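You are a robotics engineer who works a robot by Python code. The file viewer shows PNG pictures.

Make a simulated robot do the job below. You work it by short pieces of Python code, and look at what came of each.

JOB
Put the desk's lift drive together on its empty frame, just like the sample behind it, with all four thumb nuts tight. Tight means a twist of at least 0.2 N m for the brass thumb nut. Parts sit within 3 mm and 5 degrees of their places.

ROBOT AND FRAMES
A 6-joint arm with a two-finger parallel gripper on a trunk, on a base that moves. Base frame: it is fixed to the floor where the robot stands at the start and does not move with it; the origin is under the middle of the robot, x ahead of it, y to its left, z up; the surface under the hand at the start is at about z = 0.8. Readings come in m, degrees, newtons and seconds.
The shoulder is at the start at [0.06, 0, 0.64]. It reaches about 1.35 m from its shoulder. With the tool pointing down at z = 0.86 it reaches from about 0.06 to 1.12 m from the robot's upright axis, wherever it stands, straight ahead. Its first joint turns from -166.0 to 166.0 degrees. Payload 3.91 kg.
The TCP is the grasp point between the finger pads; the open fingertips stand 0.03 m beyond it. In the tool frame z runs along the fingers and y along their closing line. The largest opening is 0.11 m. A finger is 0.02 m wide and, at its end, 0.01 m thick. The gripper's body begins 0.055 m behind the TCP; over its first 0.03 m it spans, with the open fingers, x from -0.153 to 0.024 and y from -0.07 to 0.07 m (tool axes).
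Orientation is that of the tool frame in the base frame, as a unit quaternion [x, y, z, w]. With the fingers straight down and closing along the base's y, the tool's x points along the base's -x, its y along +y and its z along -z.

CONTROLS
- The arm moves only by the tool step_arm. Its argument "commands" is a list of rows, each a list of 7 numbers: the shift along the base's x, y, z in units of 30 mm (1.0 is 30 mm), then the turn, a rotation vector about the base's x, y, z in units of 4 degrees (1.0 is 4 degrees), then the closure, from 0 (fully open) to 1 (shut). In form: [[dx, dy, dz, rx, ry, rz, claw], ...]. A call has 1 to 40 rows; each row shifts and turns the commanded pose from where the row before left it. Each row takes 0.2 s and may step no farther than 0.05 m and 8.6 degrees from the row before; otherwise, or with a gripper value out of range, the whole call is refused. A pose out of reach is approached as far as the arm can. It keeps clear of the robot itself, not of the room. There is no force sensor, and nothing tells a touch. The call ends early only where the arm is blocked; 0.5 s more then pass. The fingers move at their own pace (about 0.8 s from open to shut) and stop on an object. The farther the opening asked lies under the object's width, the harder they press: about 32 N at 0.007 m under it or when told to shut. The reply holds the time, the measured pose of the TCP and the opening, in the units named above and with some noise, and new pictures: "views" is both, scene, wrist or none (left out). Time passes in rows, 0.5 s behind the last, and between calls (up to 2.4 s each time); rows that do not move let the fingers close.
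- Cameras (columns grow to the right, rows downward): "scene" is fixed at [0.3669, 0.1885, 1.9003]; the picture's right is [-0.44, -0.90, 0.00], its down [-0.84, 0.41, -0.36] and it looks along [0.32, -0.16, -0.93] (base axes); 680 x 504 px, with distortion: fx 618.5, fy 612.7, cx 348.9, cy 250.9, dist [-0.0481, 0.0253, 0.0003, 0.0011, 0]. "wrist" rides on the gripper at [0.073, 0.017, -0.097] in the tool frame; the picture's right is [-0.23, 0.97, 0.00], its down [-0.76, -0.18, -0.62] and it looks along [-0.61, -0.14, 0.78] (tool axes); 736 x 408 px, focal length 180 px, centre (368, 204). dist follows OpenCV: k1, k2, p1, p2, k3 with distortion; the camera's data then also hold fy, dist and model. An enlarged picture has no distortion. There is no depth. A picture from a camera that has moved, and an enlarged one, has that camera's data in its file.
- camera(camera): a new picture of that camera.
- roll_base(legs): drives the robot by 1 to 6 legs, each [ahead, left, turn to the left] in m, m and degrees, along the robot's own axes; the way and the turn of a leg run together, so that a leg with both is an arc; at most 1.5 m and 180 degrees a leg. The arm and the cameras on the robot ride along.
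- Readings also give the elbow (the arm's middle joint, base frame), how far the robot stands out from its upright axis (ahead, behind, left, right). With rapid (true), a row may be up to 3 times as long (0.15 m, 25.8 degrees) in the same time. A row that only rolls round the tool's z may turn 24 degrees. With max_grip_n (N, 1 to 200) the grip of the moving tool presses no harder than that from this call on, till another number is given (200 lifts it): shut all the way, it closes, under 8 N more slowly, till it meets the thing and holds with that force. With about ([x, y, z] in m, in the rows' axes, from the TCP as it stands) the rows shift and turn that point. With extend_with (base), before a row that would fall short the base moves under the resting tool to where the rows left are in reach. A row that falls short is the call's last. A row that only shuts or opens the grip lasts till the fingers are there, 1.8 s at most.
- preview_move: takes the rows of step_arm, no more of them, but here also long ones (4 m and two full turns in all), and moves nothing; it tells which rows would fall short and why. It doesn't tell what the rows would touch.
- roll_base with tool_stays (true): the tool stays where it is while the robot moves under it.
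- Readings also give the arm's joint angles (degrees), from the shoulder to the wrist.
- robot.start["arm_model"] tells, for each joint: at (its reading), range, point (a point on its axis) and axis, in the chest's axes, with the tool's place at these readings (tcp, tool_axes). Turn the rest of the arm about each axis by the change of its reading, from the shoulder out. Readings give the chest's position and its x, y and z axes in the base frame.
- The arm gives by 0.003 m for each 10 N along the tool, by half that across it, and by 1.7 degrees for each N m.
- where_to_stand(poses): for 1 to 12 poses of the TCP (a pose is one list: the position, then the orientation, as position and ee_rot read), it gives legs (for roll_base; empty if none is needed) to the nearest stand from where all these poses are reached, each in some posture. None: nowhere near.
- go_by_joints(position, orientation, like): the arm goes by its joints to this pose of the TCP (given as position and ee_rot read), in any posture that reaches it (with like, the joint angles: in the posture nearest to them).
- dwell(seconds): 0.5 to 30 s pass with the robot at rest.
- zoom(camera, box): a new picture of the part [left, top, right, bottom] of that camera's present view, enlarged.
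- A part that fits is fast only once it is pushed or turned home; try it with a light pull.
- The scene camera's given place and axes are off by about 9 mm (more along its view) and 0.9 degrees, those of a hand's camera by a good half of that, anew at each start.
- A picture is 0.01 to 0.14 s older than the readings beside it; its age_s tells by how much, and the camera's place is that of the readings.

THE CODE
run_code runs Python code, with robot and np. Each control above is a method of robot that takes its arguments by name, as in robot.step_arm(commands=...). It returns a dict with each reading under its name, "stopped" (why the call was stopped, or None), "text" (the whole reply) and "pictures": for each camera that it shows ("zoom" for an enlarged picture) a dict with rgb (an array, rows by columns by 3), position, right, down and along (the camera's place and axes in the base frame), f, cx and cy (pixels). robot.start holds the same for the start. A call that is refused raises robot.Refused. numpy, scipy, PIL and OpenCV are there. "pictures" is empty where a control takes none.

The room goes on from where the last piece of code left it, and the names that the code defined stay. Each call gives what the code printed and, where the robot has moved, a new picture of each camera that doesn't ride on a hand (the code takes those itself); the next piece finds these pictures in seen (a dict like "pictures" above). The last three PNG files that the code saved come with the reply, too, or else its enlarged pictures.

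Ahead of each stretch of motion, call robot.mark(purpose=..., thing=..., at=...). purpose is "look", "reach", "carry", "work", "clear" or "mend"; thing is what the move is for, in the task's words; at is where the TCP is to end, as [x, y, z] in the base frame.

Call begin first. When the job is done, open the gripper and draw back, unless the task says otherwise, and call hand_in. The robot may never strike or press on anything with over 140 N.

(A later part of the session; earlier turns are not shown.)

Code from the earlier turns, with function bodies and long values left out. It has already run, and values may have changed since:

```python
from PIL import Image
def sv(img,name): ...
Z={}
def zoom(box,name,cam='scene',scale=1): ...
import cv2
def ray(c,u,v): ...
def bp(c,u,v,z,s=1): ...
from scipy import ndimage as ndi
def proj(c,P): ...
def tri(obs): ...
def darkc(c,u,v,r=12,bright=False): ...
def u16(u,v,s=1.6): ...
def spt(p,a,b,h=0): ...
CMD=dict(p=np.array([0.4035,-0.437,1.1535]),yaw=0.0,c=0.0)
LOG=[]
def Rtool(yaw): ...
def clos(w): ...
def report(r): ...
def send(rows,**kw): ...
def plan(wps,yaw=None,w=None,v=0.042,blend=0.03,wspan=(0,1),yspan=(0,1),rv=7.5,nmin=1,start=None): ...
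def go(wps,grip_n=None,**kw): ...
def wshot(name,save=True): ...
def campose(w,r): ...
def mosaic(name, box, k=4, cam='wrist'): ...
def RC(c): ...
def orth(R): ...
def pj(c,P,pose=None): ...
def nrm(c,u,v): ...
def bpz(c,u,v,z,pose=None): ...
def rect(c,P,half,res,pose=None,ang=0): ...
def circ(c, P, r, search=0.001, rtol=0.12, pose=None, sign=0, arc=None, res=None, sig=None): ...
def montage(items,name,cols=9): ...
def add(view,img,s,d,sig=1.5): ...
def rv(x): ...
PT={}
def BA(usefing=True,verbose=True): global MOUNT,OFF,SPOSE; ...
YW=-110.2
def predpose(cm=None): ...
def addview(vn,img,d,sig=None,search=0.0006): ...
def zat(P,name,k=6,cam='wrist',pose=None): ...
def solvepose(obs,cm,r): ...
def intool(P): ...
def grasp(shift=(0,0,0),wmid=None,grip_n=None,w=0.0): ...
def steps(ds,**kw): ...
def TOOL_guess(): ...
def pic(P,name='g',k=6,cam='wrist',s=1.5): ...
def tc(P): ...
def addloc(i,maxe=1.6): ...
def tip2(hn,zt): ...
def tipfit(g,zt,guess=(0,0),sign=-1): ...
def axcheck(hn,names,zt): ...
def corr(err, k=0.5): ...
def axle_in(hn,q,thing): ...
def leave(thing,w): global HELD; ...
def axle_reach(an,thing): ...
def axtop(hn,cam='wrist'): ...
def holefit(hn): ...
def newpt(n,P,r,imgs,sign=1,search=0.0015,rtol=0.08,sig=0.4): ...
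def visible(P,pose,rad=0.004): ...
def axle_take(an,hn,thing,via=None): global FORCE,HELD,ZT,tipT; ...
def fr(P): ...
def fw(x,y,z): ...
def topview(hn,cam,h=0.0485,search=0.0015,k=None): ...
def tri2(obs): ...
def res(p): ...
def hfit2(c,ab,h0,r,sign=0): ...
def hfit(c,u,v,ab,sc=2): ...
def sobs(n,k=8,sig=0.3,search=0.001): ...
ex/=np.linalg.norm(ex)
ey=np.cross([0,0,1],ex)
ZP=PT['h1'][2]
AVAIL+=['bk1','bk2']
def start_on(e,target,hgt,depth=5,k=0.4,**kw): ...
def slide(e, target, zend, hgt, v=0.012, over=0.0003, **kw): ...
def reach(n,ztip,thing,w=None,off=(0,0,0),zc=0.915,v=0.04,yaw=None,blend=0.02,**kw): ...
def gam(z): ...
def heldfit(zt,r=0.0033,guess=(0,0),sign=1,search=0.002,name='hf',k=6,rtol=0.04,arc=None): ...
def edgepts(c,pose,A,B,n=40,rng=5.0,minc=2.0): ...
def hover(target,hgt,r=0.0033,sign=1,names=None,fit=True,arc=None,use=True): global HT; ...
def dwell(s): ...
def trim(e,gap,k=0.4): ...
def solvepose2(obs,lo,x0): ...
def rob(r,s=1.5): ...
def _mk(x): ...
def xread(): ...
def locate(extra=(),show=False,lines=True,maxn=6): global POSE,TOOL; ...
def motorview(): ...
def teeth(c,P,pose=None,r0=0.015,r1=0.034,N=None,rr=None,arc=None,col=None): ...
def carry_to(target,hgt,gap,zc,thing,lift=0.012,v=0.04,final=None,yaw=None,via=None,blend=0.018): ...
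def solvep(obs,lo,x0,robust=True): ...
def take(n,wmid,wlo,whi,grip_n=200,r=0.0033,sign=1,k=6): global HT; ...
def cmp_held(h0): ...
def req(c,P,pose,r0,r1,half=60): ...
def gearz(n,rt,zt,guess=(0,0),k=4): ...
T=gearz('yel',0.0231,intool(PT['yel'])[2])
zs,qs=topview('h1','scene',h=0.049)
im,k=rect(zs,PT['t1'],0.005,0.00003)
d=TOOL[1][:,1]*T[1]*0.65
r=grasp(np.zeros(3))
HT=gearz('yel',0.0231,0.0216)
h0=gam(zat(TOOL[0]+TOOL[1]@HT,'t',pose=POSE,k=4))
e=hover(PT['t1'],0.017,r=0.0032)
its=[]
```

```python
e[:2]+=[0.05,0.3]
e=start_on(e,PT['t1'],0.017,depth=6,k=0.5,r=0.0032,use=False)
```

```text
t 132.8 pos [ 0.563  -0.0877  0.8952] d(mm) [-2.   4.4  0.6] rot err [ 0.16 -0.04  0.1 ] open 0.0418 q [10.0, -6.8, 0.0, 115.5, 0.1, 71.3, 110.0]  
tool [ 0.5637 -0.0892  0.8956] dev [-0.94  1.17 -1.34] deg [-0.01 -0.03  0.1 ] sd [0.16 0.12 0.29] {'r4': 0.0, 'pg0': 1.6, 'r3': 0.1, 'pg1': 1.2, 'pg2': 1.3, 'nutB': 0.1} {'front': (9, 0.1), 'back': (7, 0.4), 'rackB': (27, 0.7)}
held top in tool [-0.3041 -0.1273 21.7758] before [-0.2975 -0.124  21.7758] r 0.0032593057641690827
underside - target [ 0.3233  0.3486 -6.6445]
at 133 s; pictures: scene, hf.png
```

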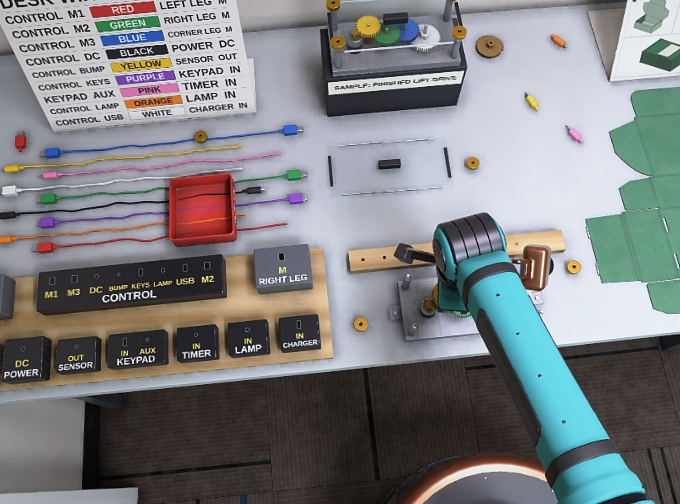

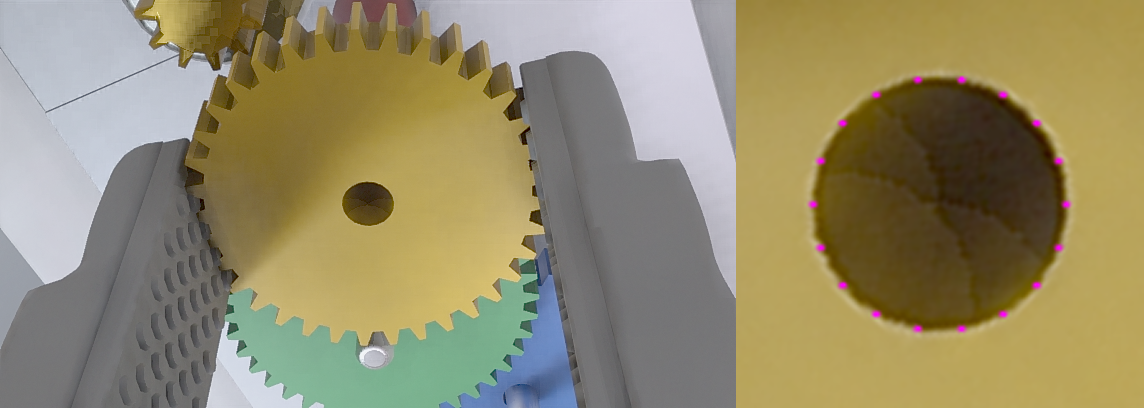

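```python
e=slide(e,PT['t1'],ZP+0.028,0.017,over=0.0016,v=0.007,fit=False)
pic(PT['h1']+[0,0,0.04],'p1',k=3,s=1.3)
Z['cover']['pose']=SPOSE
ZT0=ZP-0.016
for n,a_ in dict(BL=(85,301),BR=(767,250),FL=(106,552),FR=(804,499)).items(): print(n,fr(bpz(Z['cover'],*u16(*a_),ZT0+0.004)))
print('handle top corners',[fr(bpz(Z['cover'],*u16(*a_),ZT0+0.020)).round(1) for a_ in [(374,360),(512,350),(516,391),(377,400)]])
out=[]
Pc=bpz(Z['cover'],*u16(445,375),ZT0+0.02)
for img in ['cover','m1','m2']:
    im,k=rect(Z[img],Pc,0.036,0.00015,ang=YW);cv2.drawMarker(im,(k,k),(255,0,255));out.append((255*(im/255.)**0.5).astype(np.uint8))
sv(np.hstack(out),'hd.png');print(fr(Pc))
out=[]
for img,xy in [('cover',(85,301)),('m1',(85,301)),('m2',(85,301)),('cover',(106,552)),('m1',(106,552)),('m2',(106,552)),('cover',(767,250)),('m3',(767,250)),('cover',(804,499)),('m3',(804,499))]:
    P=bpz(Z['cover'],*u16(*xy),ZT0+0.004);im,k=rect(Z[img],P,0.008,0.00006,ang=YW);im=np.clip((im-im.mean((0,1)))*3+128,0,255).astype(np.uint8);cv2.drawMarker(im,(k,k),(255,0,255));out.append((img,im))
montage(out,'mont.png',cols=5)
```

```text
t 133.7 pos [ 0.5642 -0.0897  0.882 ] d(mm) [-0.8  2.7  3.3] rot err [ 0.16 -0.04  0.1 ] open 0.0418 q [10.1, -6.4, 0.0, 116.6, 0.1, 69.7, 110.0]  
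tool [ 0.5639 -0.0901  0.8811] dev [-0.69  0.55  0.14] deg [-0.02 -0.01  0.1 ] sd [0.14 0.1  0.28] {'r4': 0.1, 'pg0': 1.5, 'r3': 0.1, 'pg1': 1.3, 'nutB': 0.1} {'front': (6, 0.0), 'back': (7, 0.4), 'rackB': (24, 0.8)}
underside - target [ 0.2986 -0.5613 -0.1172]
BL [-91.5376 402.457  -11.9825]
BR [124.8356 398.3636 -11.9825]
FL [-93.3777 314.5822 -11.9825]
FR [122.6472 310.335  -11.9825]
handle top corners [array([ -5.3, 363.5,   4. ]), array([ 37.5, 362.6,   4. ]), array([ 36.8, 348.3,   4. ]), array([ -6. , 349.6,   4. ])]
[ 15.8147 356.0671   4.0175]
at 134 s; pictures: scene, p1.png, hd.png, mont.png
```

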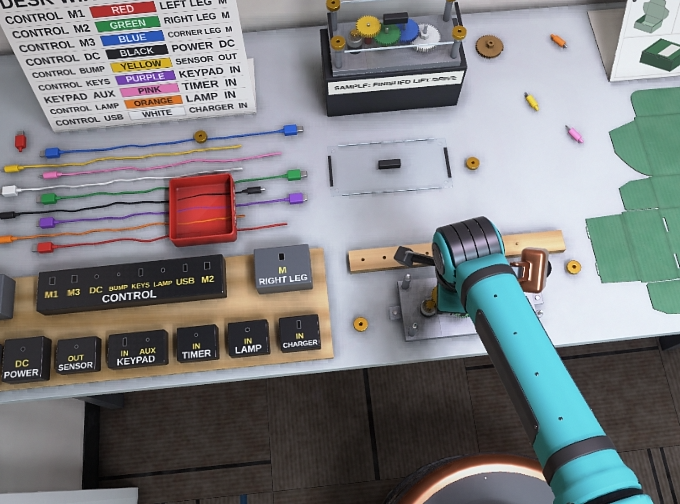

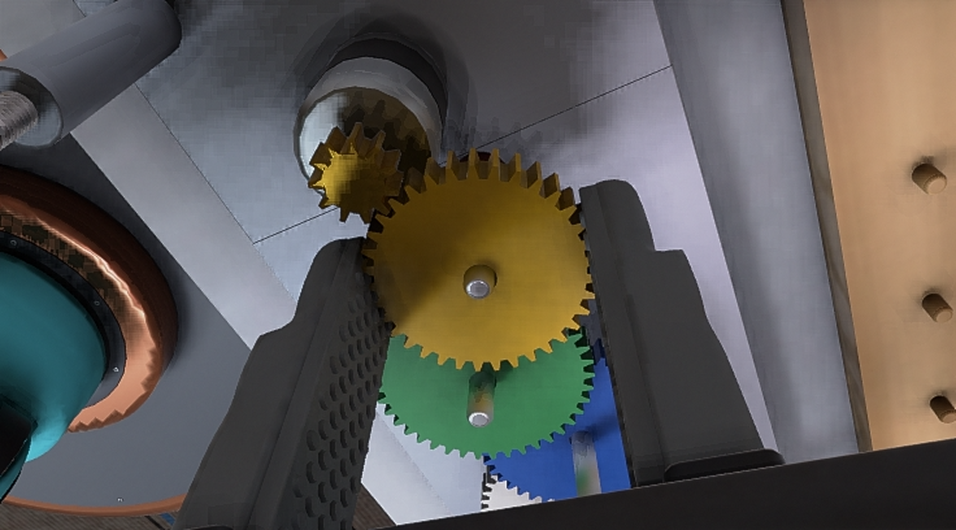

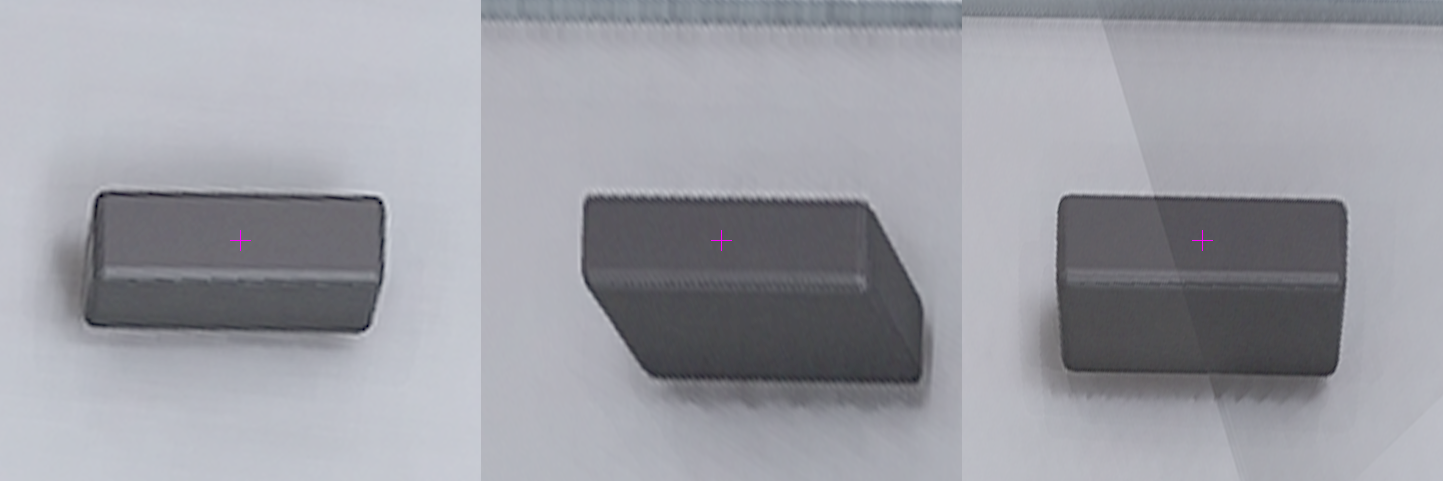

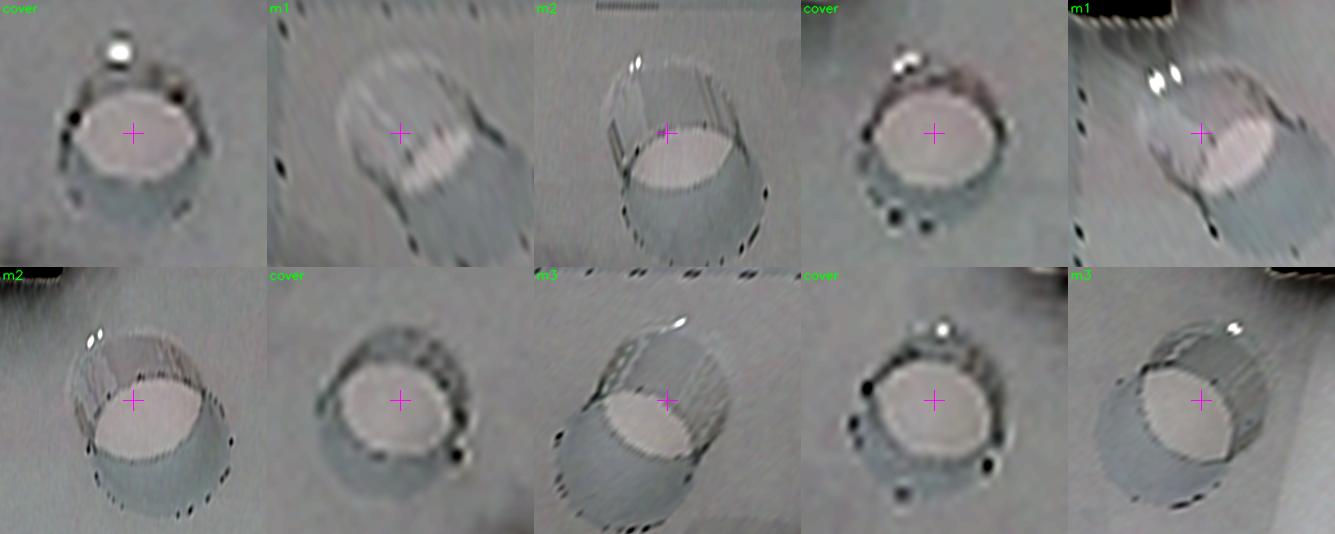

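```python
CH={n:bpz(Z['cover'],*u16(*a_),ZT0+0.002) for n,a_ in dict(BL=(85,301.5),BR=(766.5,251),FL=(106,552.5),FR=(804,500)).items()}
cc=sum(CH.values())/4;dx=(CH['BR']-CH['BL']+CH['FR']-CH['FL']);cyaw=np.degrees(np.arctan2(dx[1],dx[0]));print(fr(cc),cyaw)
pc=(PT['pFL']+PT['pFR']+PT['pBL']+PT['pBR'])/4;dx=PT['pBR']-PT['pBL']+PT['pFR']-PT['pFL'];pyaw=np.degrees(np.arctan2(dx[1],dx[0]));print(fr(pc),pyaw)
PT['hdl']=np.r_[cc[:2],ZT0+0.0198]
leave('yellow gear',0.054)
BIAS=np.array([-0.0006,0.0002,-0.0016])
reach('hdl',ZT0+0.0075,'cover',w=0.030,zc=0.928,yaw=cyaw,yspan=(0.2,0.8),wspan=(0.3,0.7),v=0.045)
wshot('v')
pic(fw(110,55,30),'s',k=5,cam='scene',s=1.3)
```

```text
[ 15.8212 357.2338 -13.9825] -111.31711335007124
[119.6894  55.7383  66.1585] -110.09465323306773
t 134.5 pos [ 0.5639 -0.0896  0.879 ] d(mm) [-1.1  2.8  0.3] rot err [ 0.16 -0.04  0.1 ] open 0.054 q [10.1, -6.3, 0.0, 116.8, 0.1, 69.4, 110.0]  
t 137.9 pos [ 0.8577 -0.1377  0.8356] d(mm) [-3.1  3.2  0.4] rot err [-0.16  0.03 -0.29] open 0.0303 q [9.7, 22.6, 0.0, 85.3, -0.1, 71.8, 101.8]  
tool [ 0.8593 -0.1378  0.8347] dev [-1.17  1.35 -2.87] deg [-0.18  0.04 -0.04] sd [0.24 0.27 0.53] {'r3': 0.2, 'r2': 0.2, 'r1': 0.2} {'rackB': (6, 0.3)}
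top in tool [-0.8139  0.9405 16.4361] tips above plate -9.767039705775638
at 138 s; pictures: scene, g.png, v.png, s.png
```

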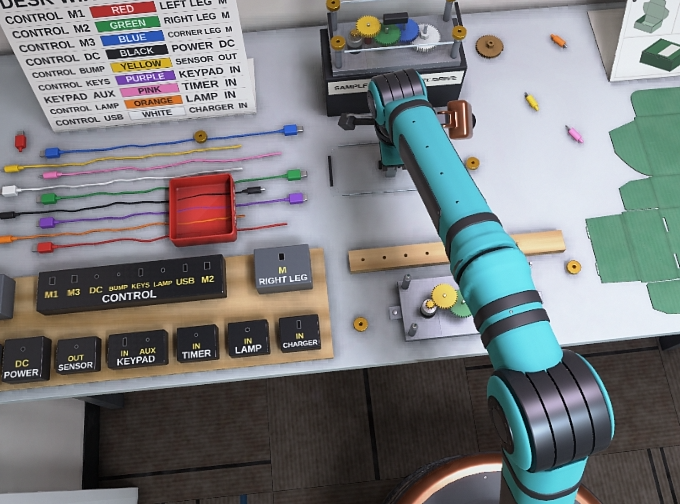

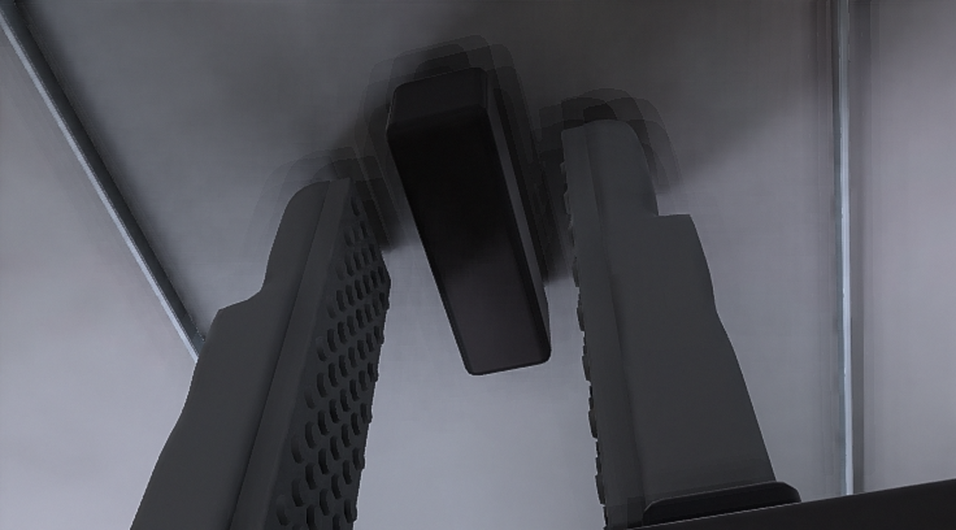

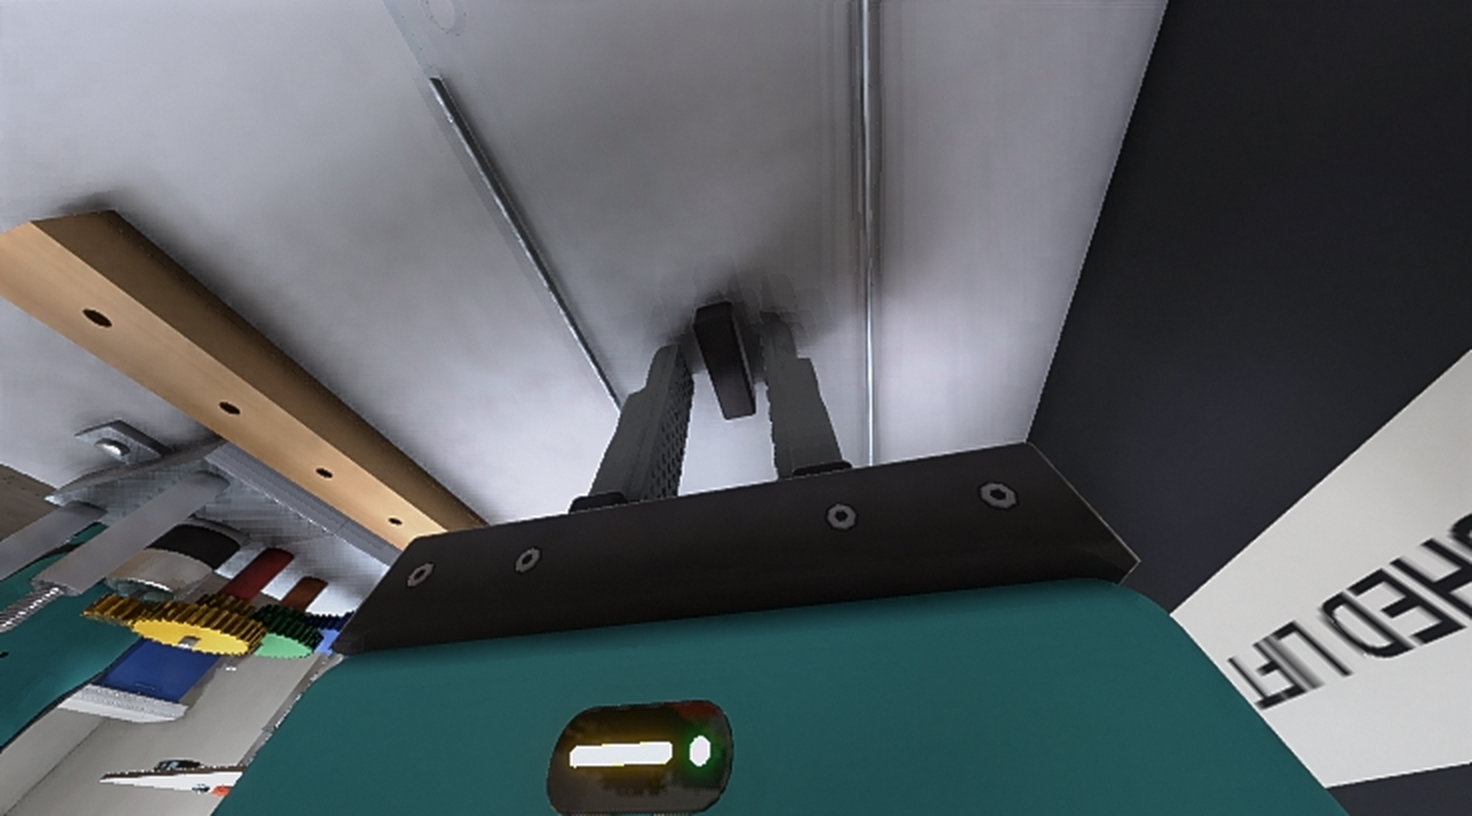

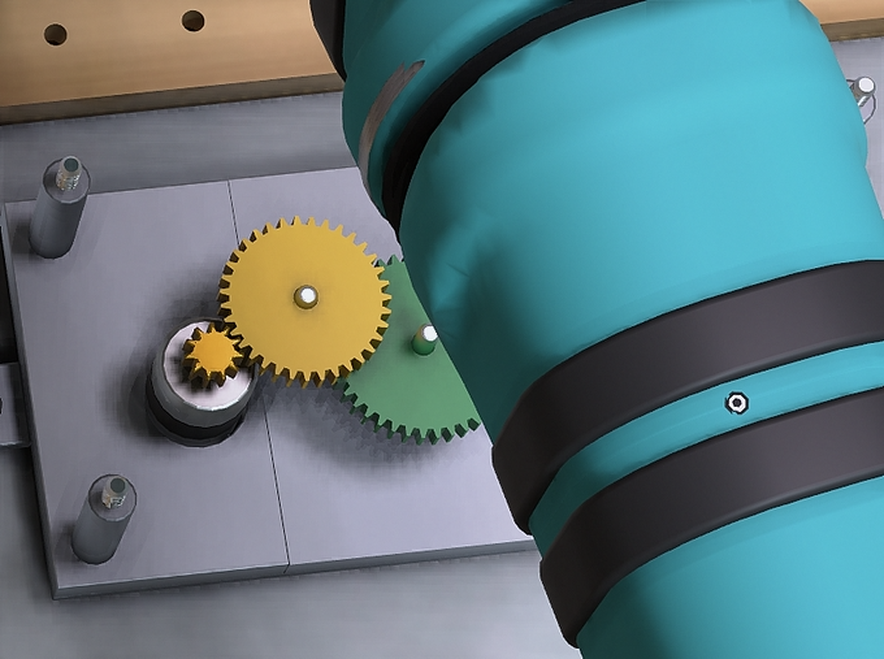

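```python
r=grasp();assert 0.010<r['opening']<0.015
locate()
def lens(c,P,pose=None):
    res=0.00008;im,n=rect(c,P,0.007,res,pose);g=ndi.gaussian_filter(im.astype(float),(2,2,0));s=g[...,0]-0.75*g[...,1]-0.1*g[...,2]
    yy,xx=np.mgrid[:2*n+1,:2*n+1];rr=np.hypot(xx-n,yy-n)*res
    hi=np.median(s[rr<0.0012]);lo=np.median(s[(rr>0.0055)&(rr<0.007)]);m=(s>(hi+lo)/2+0.15*(hi-lo))&(rr<0.0052)
    lab,k=ndi.label(m);m=ndi.binary_fill_holes(lab==lab[n,n]);cy,cx=ndi.center_of_mass(m)
    vis=np.clip((im-im.mean((0,1)))*3+128,0,255).astype(np.uint8);vis[m^ndi.binary_erosion(m)]=(255,0,255)
    return P+np.array([(cx-n)*res,-(cy-n)*res,0]),vis
its=[];CH2={}
for n in CH:
    P0,v0=lens(Z['cover'],CH[n]);z=zat(CH[n],'t',k=8,cam='scene');P1,v1=lens(z,CH[n]);its+=[(n+'0',v0),(n+'1',v1)];CH2[n]=(P0,P1)
    print(n,fr(P0).round(2),fr(P1).round(2))
z=zat(CH['FL'],'t',pose=POSE);P2,v2=lens(z,CH['FL'],POSE);its.append(('wFL',v2));print(fr(P2))
montage(its,'mont.png',cols=5)
h0=mosaic('cov0',[180,0,480,230],k=3);h0['pose']=POSE;TOOL0=TOOL;sv(h0['rgb'],'cov0.png')
```

```text
t 138.4 pos [ 0.8589 -0.1376  0.8368] d(mm) [-1.9  3.3  1.6] rot err [-0.16  0.03 -0.29] open 0.0135 q [9.8, 22.6, 0.0, 85.2, -0.1, 72.0, 101.8]  
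tool [ 0.8592 -0.1379  0.8358] dev [-1.2   1.25 -1.76] deg [-0.19  0.05 -0.04] sd [0.17 0.27 0.53] {'r3': 0.1, 'r2': 0.2, 'r4': 0.1, 'r1': 0.1} {'rackB': (6, 0.5)}
BL [-91.36 403.56 -13.98] [-91.19 402.58 -13.98]
BR [124.39 399.26 -13.98] [125.08 399.16 -13.98]
FL [-93.01 316.39 -13.98] [-93.36 314.73 -13.98]
FR [123.13 310.8  -13.98] [120.7  310.51 -13.98]
[-92.8197 314.3842 -13.9825]
at 138 s; pictures: scene, mont.png, cov0.png
```

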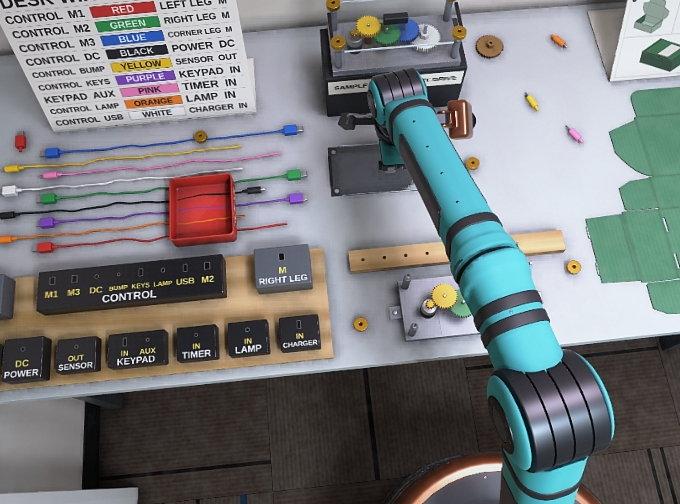

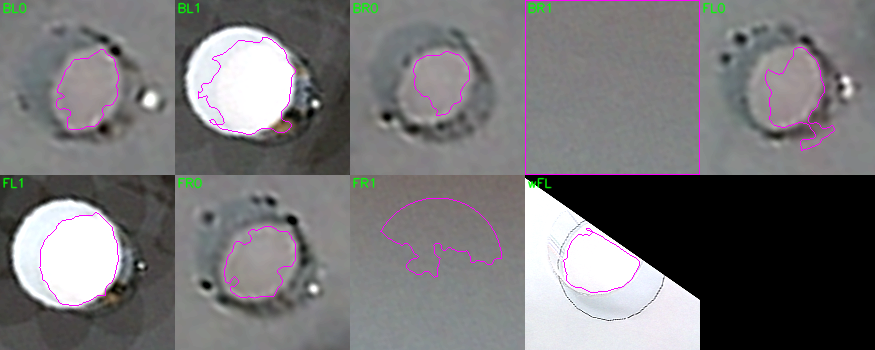

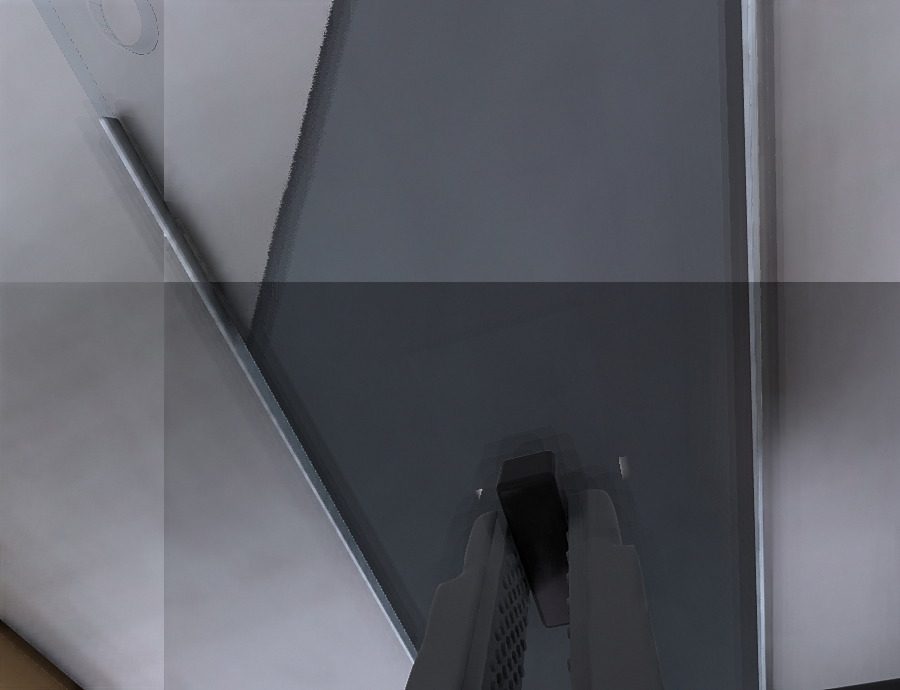

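```python
its=[];Q={}
for n in ['BL','FL']:
    P=CH[n].copy();P[2]=ZT0;z=zat(P,'t',k=8,cam='scene');q=circ(z,P,0.0044,search=0.002,sign=-1,rtol=0.1,arc=(60,300));Q[n]=q['P'];its.append((f"{n} {q['r']*1000:.2f}",q['vis']));print(n,fr(q['P']),intool(q['P'])*1000)
P=CH['FL'].copy();P[2]=ZT0;z=zat(P+ex*0.006,'t',pose=POSE);q=circ(z,P,0.0044,search=0.002,rtol=0.1,pose=POSE,arc=(160,340));its.append((f"w {q['r']*1000:.2f}",q['vis']));print('w',fr(q['P']),intool(q['P'])*1000)
montage(its,'mont.png')
def toolrect(c,pose,tool,zt,x0,x1,y0,y1,res=0.0002):
    a,b=np.meshgrid(np.arange(x1,x0,-res),np.arange(y1,y0,-res));Qp=tool[0]+np.stack([a,b,np.full(a.shape,zt)],-1).reshape(-1,3)@tool[1].T
    uv=pj(c,Qp,pose).reshape(*a.shape,2).astype(np.float32);return cv2.remap(c['rgb'],uv[...,0],uv[...,1],cv2.INTER_CUBIC)
ZC=intool(np.r_[cc[:2],ZT0])[2];print('cover underside in tool',ZC)
im=toolrect(h0,POSE,TOOL,ZC-0.004,-0.05,0.12,-0.065,0.065);im=(255*(im/255.)**0.6).astype(np.uint8)
for y in (0.056,-0.056,0.007,-0.007): cv2.line(im,(0,int((0.065-y)/0.0002)),(849,int((0.065-y)/0.0002)),(255,0,255),1)
sv(im,'cov0.png')
```

```text
BL [-91.2801 402.7563 -15.9825] [107.3898  44.2225  36.9964]
FL [-93.3389 314.5697 -15.9825] [107.6237 -43.9879  36.9611]
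w [-93.5805 314.4552 -15.9825] [107.8629 -44.1073  36.9603]
cover underside in tool 0.03734305113475262
at 138 s; pictures: mont.png, cov0.png
```

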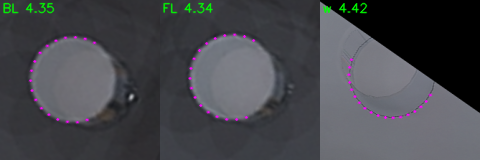

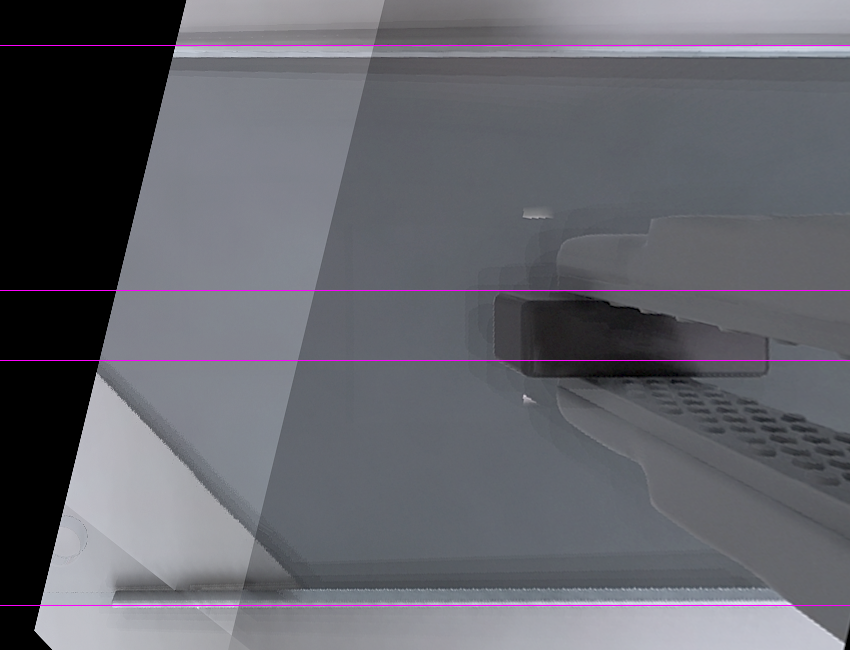

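```python
HT=np.array([-0.00055,0.00005,0.0372]);HELD=(0.02,0.015,0.037)
carry_to(pc,0.0,0.0075,ZP+0.095,'cover',final=[*pc[:2],ZP+0.052+HT[2]],yaw=pyaw,v=0.038,blend=0.03)
e=hover(pc,0.0,fit=False)
h1_=mosaic('cov1',[180,0,480,230],k=3);h1_['pose']=POSE
def covview(c):
    im=toolrect(c,POSE,TOOL,ZC-0.004,-0.05,0.12,-0.065,0.065);im=(255*(im/255.)**0.6).astype(np.uint8)
    for y in (0.056,-0.056,0.007,-0.007): cv2.line(im,(0,int((0.065-y)/0.0002)),(849,int((0.065-y)/0.0002)),(255,0,255),1)
    sv(im,'cov1.png')
covview(h1_)
pic(fw(20,55,66),'s',k=6,cam='scene',s=1.5)
```

```text
t 142.1 pos [ 0.5417 -0.1306  0.925 ] d(mm) [-0.4  3.3  0.4] rot err [-0.17  0.44 -0.11] open 0.0 q [15.2, -8.6, 0.0, 114.1, -0.2, 74.7, 95.0]  
tool [ 0.5407 -0.1317  0.9243] dev [-1.04  0.47 -2.59] deg [-0.05  0.12  0.01] sd [0.2  0.21 0.31] {'pg0': 1.6, 'pg1': 0.9, 'r4': 0.2, 'pg2': 0.5, 'pg3': 0.7, 'nutB': 0.0} {'front': (16, 0.1), 'back': (30, 0.3), 'right': (4, 0.2), 'rackB': (31, 0.6)}
underside - target [-0.5134  0.2357  6.5154]
at 142 s; pictures: scene, cov1.png, s.png
```

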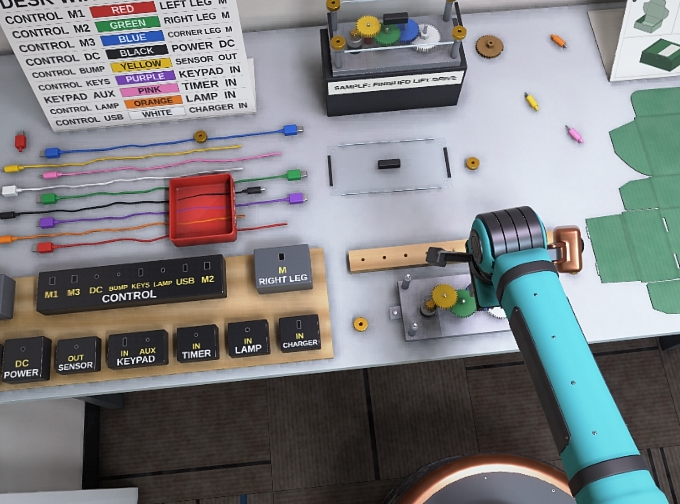

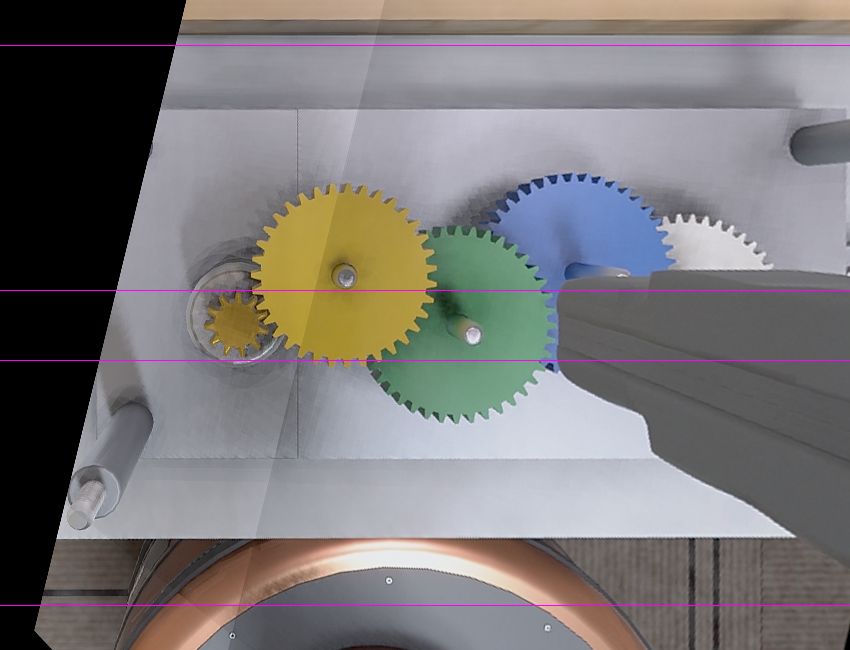

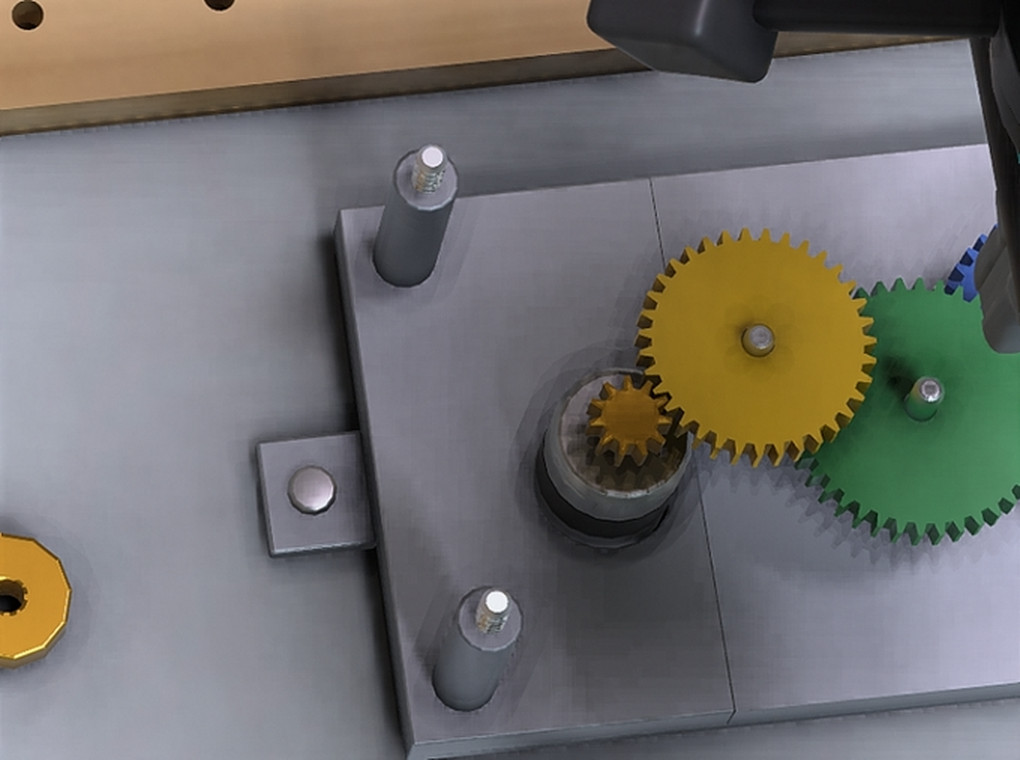

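```python
HELD=None
z=zoom([320,130,490,205],'cover2',scale=1.6);z['pose']=SPOSE
a_=Z['cover']['rgb'].astype(float);b_=z['rgb'].astype(float)
out=[]
for img in ['cover','cover2']:
    im,k=rect(Z[img],PT['hdl'],0.03,0.0001,ang=YW);cv2.drawMarker(im,(k,k),(255,0,255));out.append((255*(im/255.)**0.5).astype(np.uint8))
sv(np.hstack(out),'hd.png')
for l in LOG[-4:]: print(l[1]['text'][:420].replace('\n',' | '));print()
```

```text
time_s: 134.5 | position: [0.5639, -0.0896, 0.879] | ee_rot: [0.866, 0.499, 0.001, -0.001] | opening: 0.054 | joint angles: [10.1, -6.3, 0.0, 116.8, 0.1, 69.4, 110.0] | elbow: [0.0407, 0.0029, 1.2315] | joints allow a turn about the tool's z of: [60.0, -280.0] | robot x, y, heading: [0.0008, 0.0009, -0.3] | stands out: [0.641, 0.305, 0.305, 0.305] | chest position: [0.0617, 0.001, 0.6387] | chest axes: [[1.0, 0.0, -0.0024], [0.0, 1.0, 0

time_s: 137.9 | position: [0.8577, -0.1377, 0.8356] | ee_rot: [0.827, 0.562, -0.001, 0.001] | opening: 0.0303 | joint angles: [9.7, 22.6, 0.0, 85.3, -0.1, 71.8, 101.8] | elbow: [0.3257, -0.0459, 1.171] | joints allow a turn about the tool's z of: [70.0, -270.0] | robot x, y, heading: [0.0008, 0.0009, -0.3] | stands out: [0.926, 0.305, 0.305, 0.305] | chest position: [0.0642, -0.0001, 0.6391] | chest axes: [[1.0, 0.0, -0.0048], [0.0, 1.0

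time_s: 138.4 | position: [0.8589, -0.1376, 0.8368] | ee_rot: [0.827, 0.562, -0.001, 0.001] | opening: 0.0135 | joint angles: [9.8, 22.6, 0.0, 85.2, -0.1, 72.0, 101.8] | elbow: [0.3257, -0.0459, 1.171] | joints allow a turn about the tool's z of: [70.0, -270.0] | robot x, y, heading: [0.0008, 0.0009, -0.3] | stands out: [0.926, 0.305, 0.305, 0.305] | chest position: [0.0642, -0.0001, 0.6391] | chest axes: [[1.0, 0.0, -0.0048], [0.0, 1.0

time_s: 142.1 | position: [0.5417, -0.1306, 0.925] | ee_rot: [0.82, 0.572, -0.004, -0.001] | opening: 0.0 | joint angles: [15.2, -8.6, 0.0, 114.1, -0.2, 74.7, 95.0] | elbow: [0.0182, 0.0104, 1.2288] | joints allow a turn about the tool's z of: [70.0, -260.0] | robot x, y, heading: [0.0008, 0.0009, -0.3] | stands out: [0.607, 0.305, 0.305, 0.305] | chest position: [0.0622, 0.0012, 0.6409] | chest axes: [[1.0, 0.0, -0.0023], [0.0, 1.0, 0.
at 142 s; pictures: cover2.png, hd.png
```

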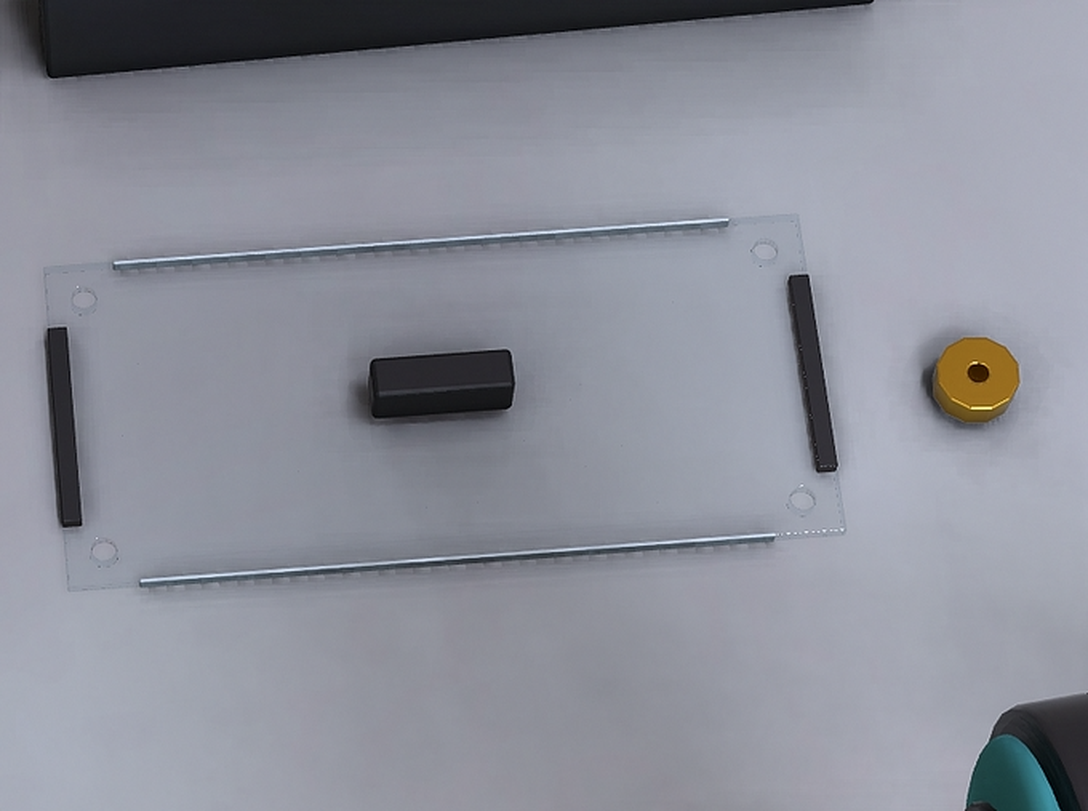

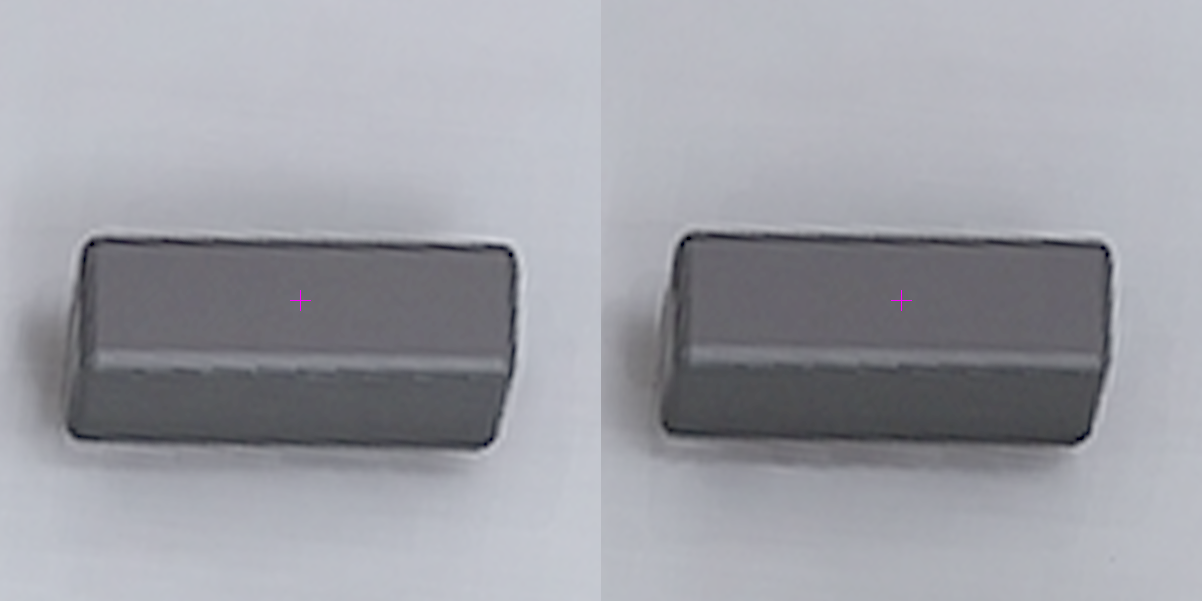

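```python
PT['hdl']=PT['hdl']-ex*0.0006+ey*0.0004
a=PT['hdl'];p=CMD['p'].copy()
robot.mark(purpose='mend',thing='cover',at=[float(a[0]),float(a[1]),float(ZT0+0.0365)])
e_=tc([a[0],a[1],ZT0+0.0075+0.03])
rows=plan([[e_[0],e_[1],0.918],e_+[0,0,0.006]],blend=0.03,v=0.045,w=0.030,yaw=cyaw-0.1,wspan=(0,0.5))
rows+=[[0,0,-0.006/0.03*f,0,0,0,rows[-1][6]] for f in (0.65,0.35)]
send(rows)
locate();print('top in tool',intool(a)*1000,'tips above table',(TOOL[0][2]-0.03-ZT0)*1000)
z=gam(zat(a,'g',k=5,pose=POSE));Image.fromarray(z['rgb']).resize((1472,816),Image.LANCZOS).save('g.png')
pic(a,'s',k=10,cam='scene',s=1.3)
```

```text
t 144.9 pos [ 0.8611 -0.1377  0.836 ] d(mm) [-0.3  2.7  0.8] rot err [-0.09 -0.06 -0.09] open 0.0299 q [9.7, 22.8, 0.0, 84.9, -0.1, 72.0, 101.9]  
tool [ 0.8616 -0.1383  0.8353] dev [ 0.56  0.36 -2.24] deg [-0.2   0.07 -0.03] sd [0.24 0.28 0.54] {'r3': 0.1, 'r2': 0.2, 'r1': 0.2} {'rackB': (6, 0.4)}
top in tool [-0.5132 -1.0214 17.0651] tips above table 6.863173128717981
at 145 s; pictures: scene, g.png, s.png
```

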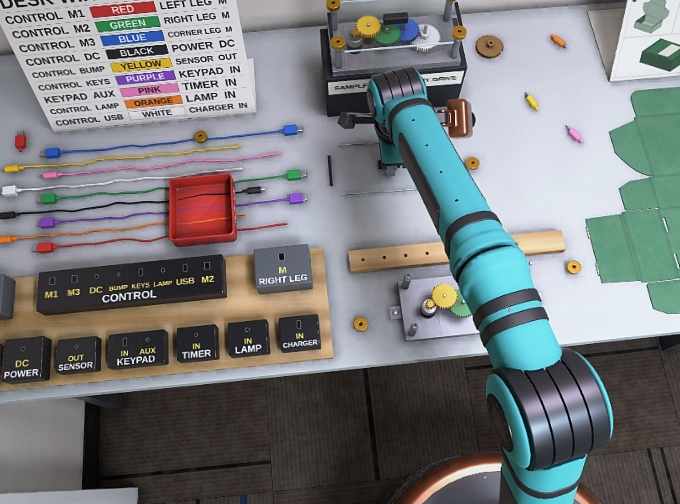

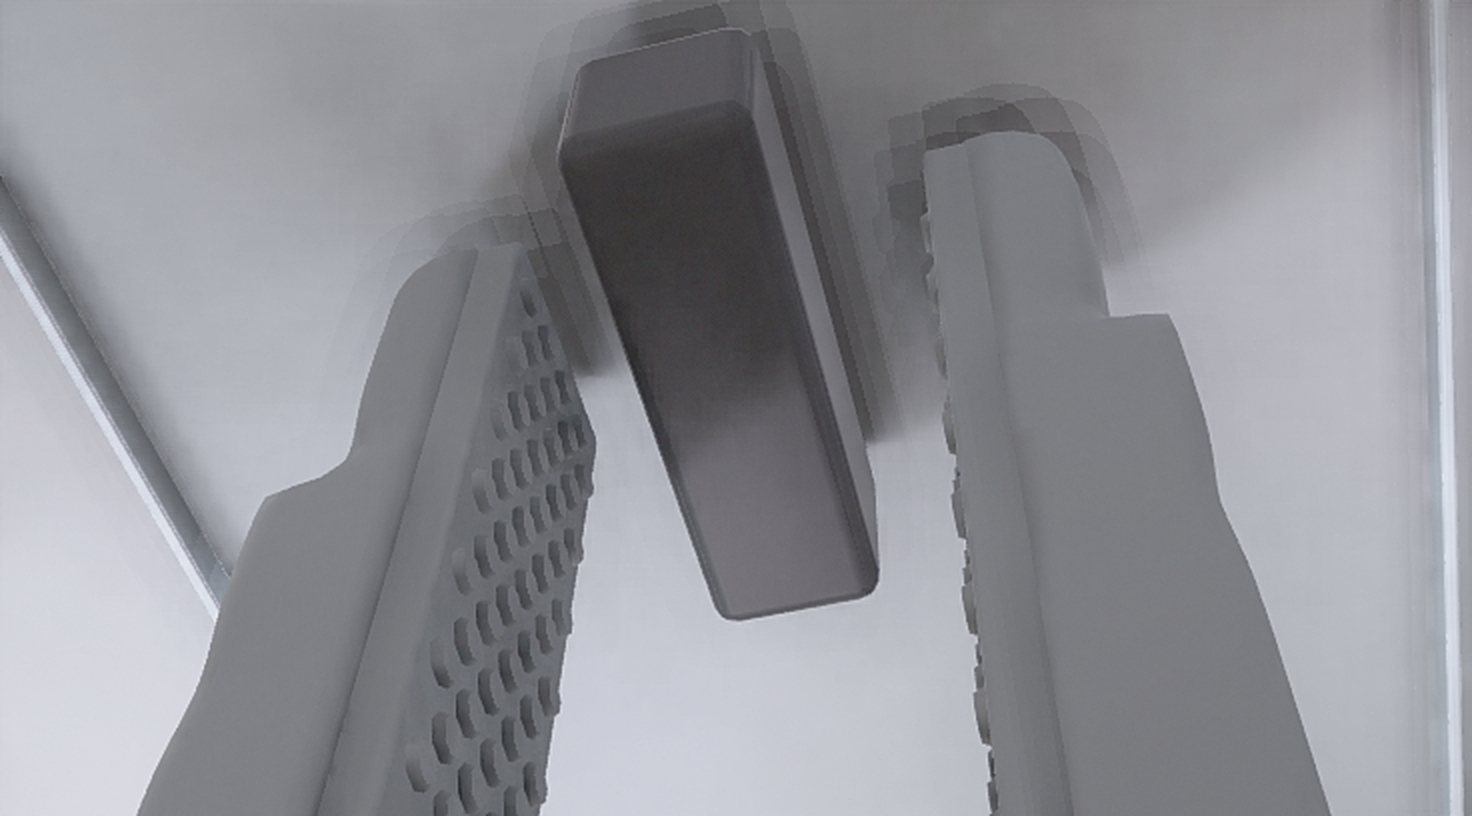

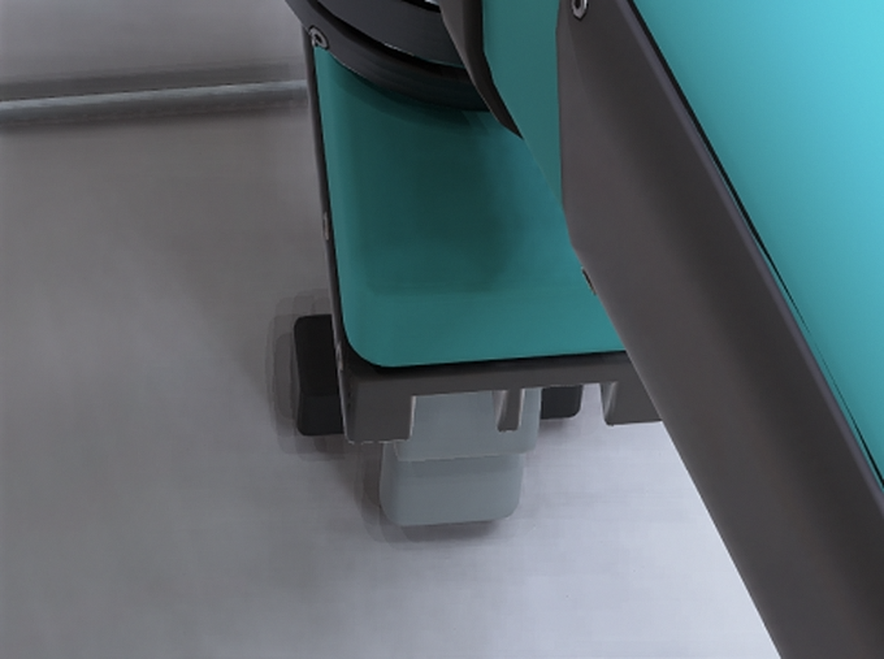

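```python
r=send([[*(np.r_[-0.0006*ey[:2],-0.0008]/0.03),0,0,0,clos(0.022)],[0,0,0,0,0,0,1.0],[0,0,0,0,0,0,1.0]],max_grip_n=200)
locate();print('top in tool',intool(a)*1000)
z0=gam(zat(a,'g',k=4,pose=POSE))
r=steps([(0,0,2),(0,0,3),(0,0,3)])
locate()
z1=gam(zat(TOOL[0]+TOOL[1]@np.array([0,0,0.017]),'g',k=4,pose=POSE));sv(np.hstack([z0['rgb'],z1['rgb']]),'cmp.png');print(z0['cx'],z0['cy'],z1['cx'],z1['cy'])
```

```text
t 145.8 pos [ 0.8611 -0.1374  0.8362] d(mm) [0.3 2.8 1.8] rot err [-0.06  0.09 -0.19] open 0.0134 q [9.7, 22.8, 0.0, 85.0, -0.1, 72.0, 102.0]  
tool [ 0.8611 -0.1376  0.8348] dev [ 0.62  0.86 -1.94] deg [-0.25  0.04 -0.04] sd [0.24 0.28 0.54] {'r3': 0.2, 'r2': 0.2, 'r1': 0.2} {'rackB': (6, 0.4)}
top in tool [-0.979  -0.3124 16.5616]
t 146.9 pos [ 0.8594 -0.1365  0.8434] d(mm) [-1.4  3.7  1. ] rot err [-0.13  0.19 -0.19] open 0.0133 q [9.7, 22.5, 0.0, 84.6, -0.1, 72.7, 101.9]  
tool [ 0.8604 -0.1373  0.8417] dev [-0.01  1.16 -3.06] deg [-0.25  0.01 -0.03] sd [0.19 0.28 0.53] {'r3': 0.1, 'r2': 0.3, 'r4': 0.1, 'r1': 0.2} {'rackB': (7, 0.5)}
389.6 264.0 389.2 270.0
at 147 s; pictures: scene, cmp.png
```

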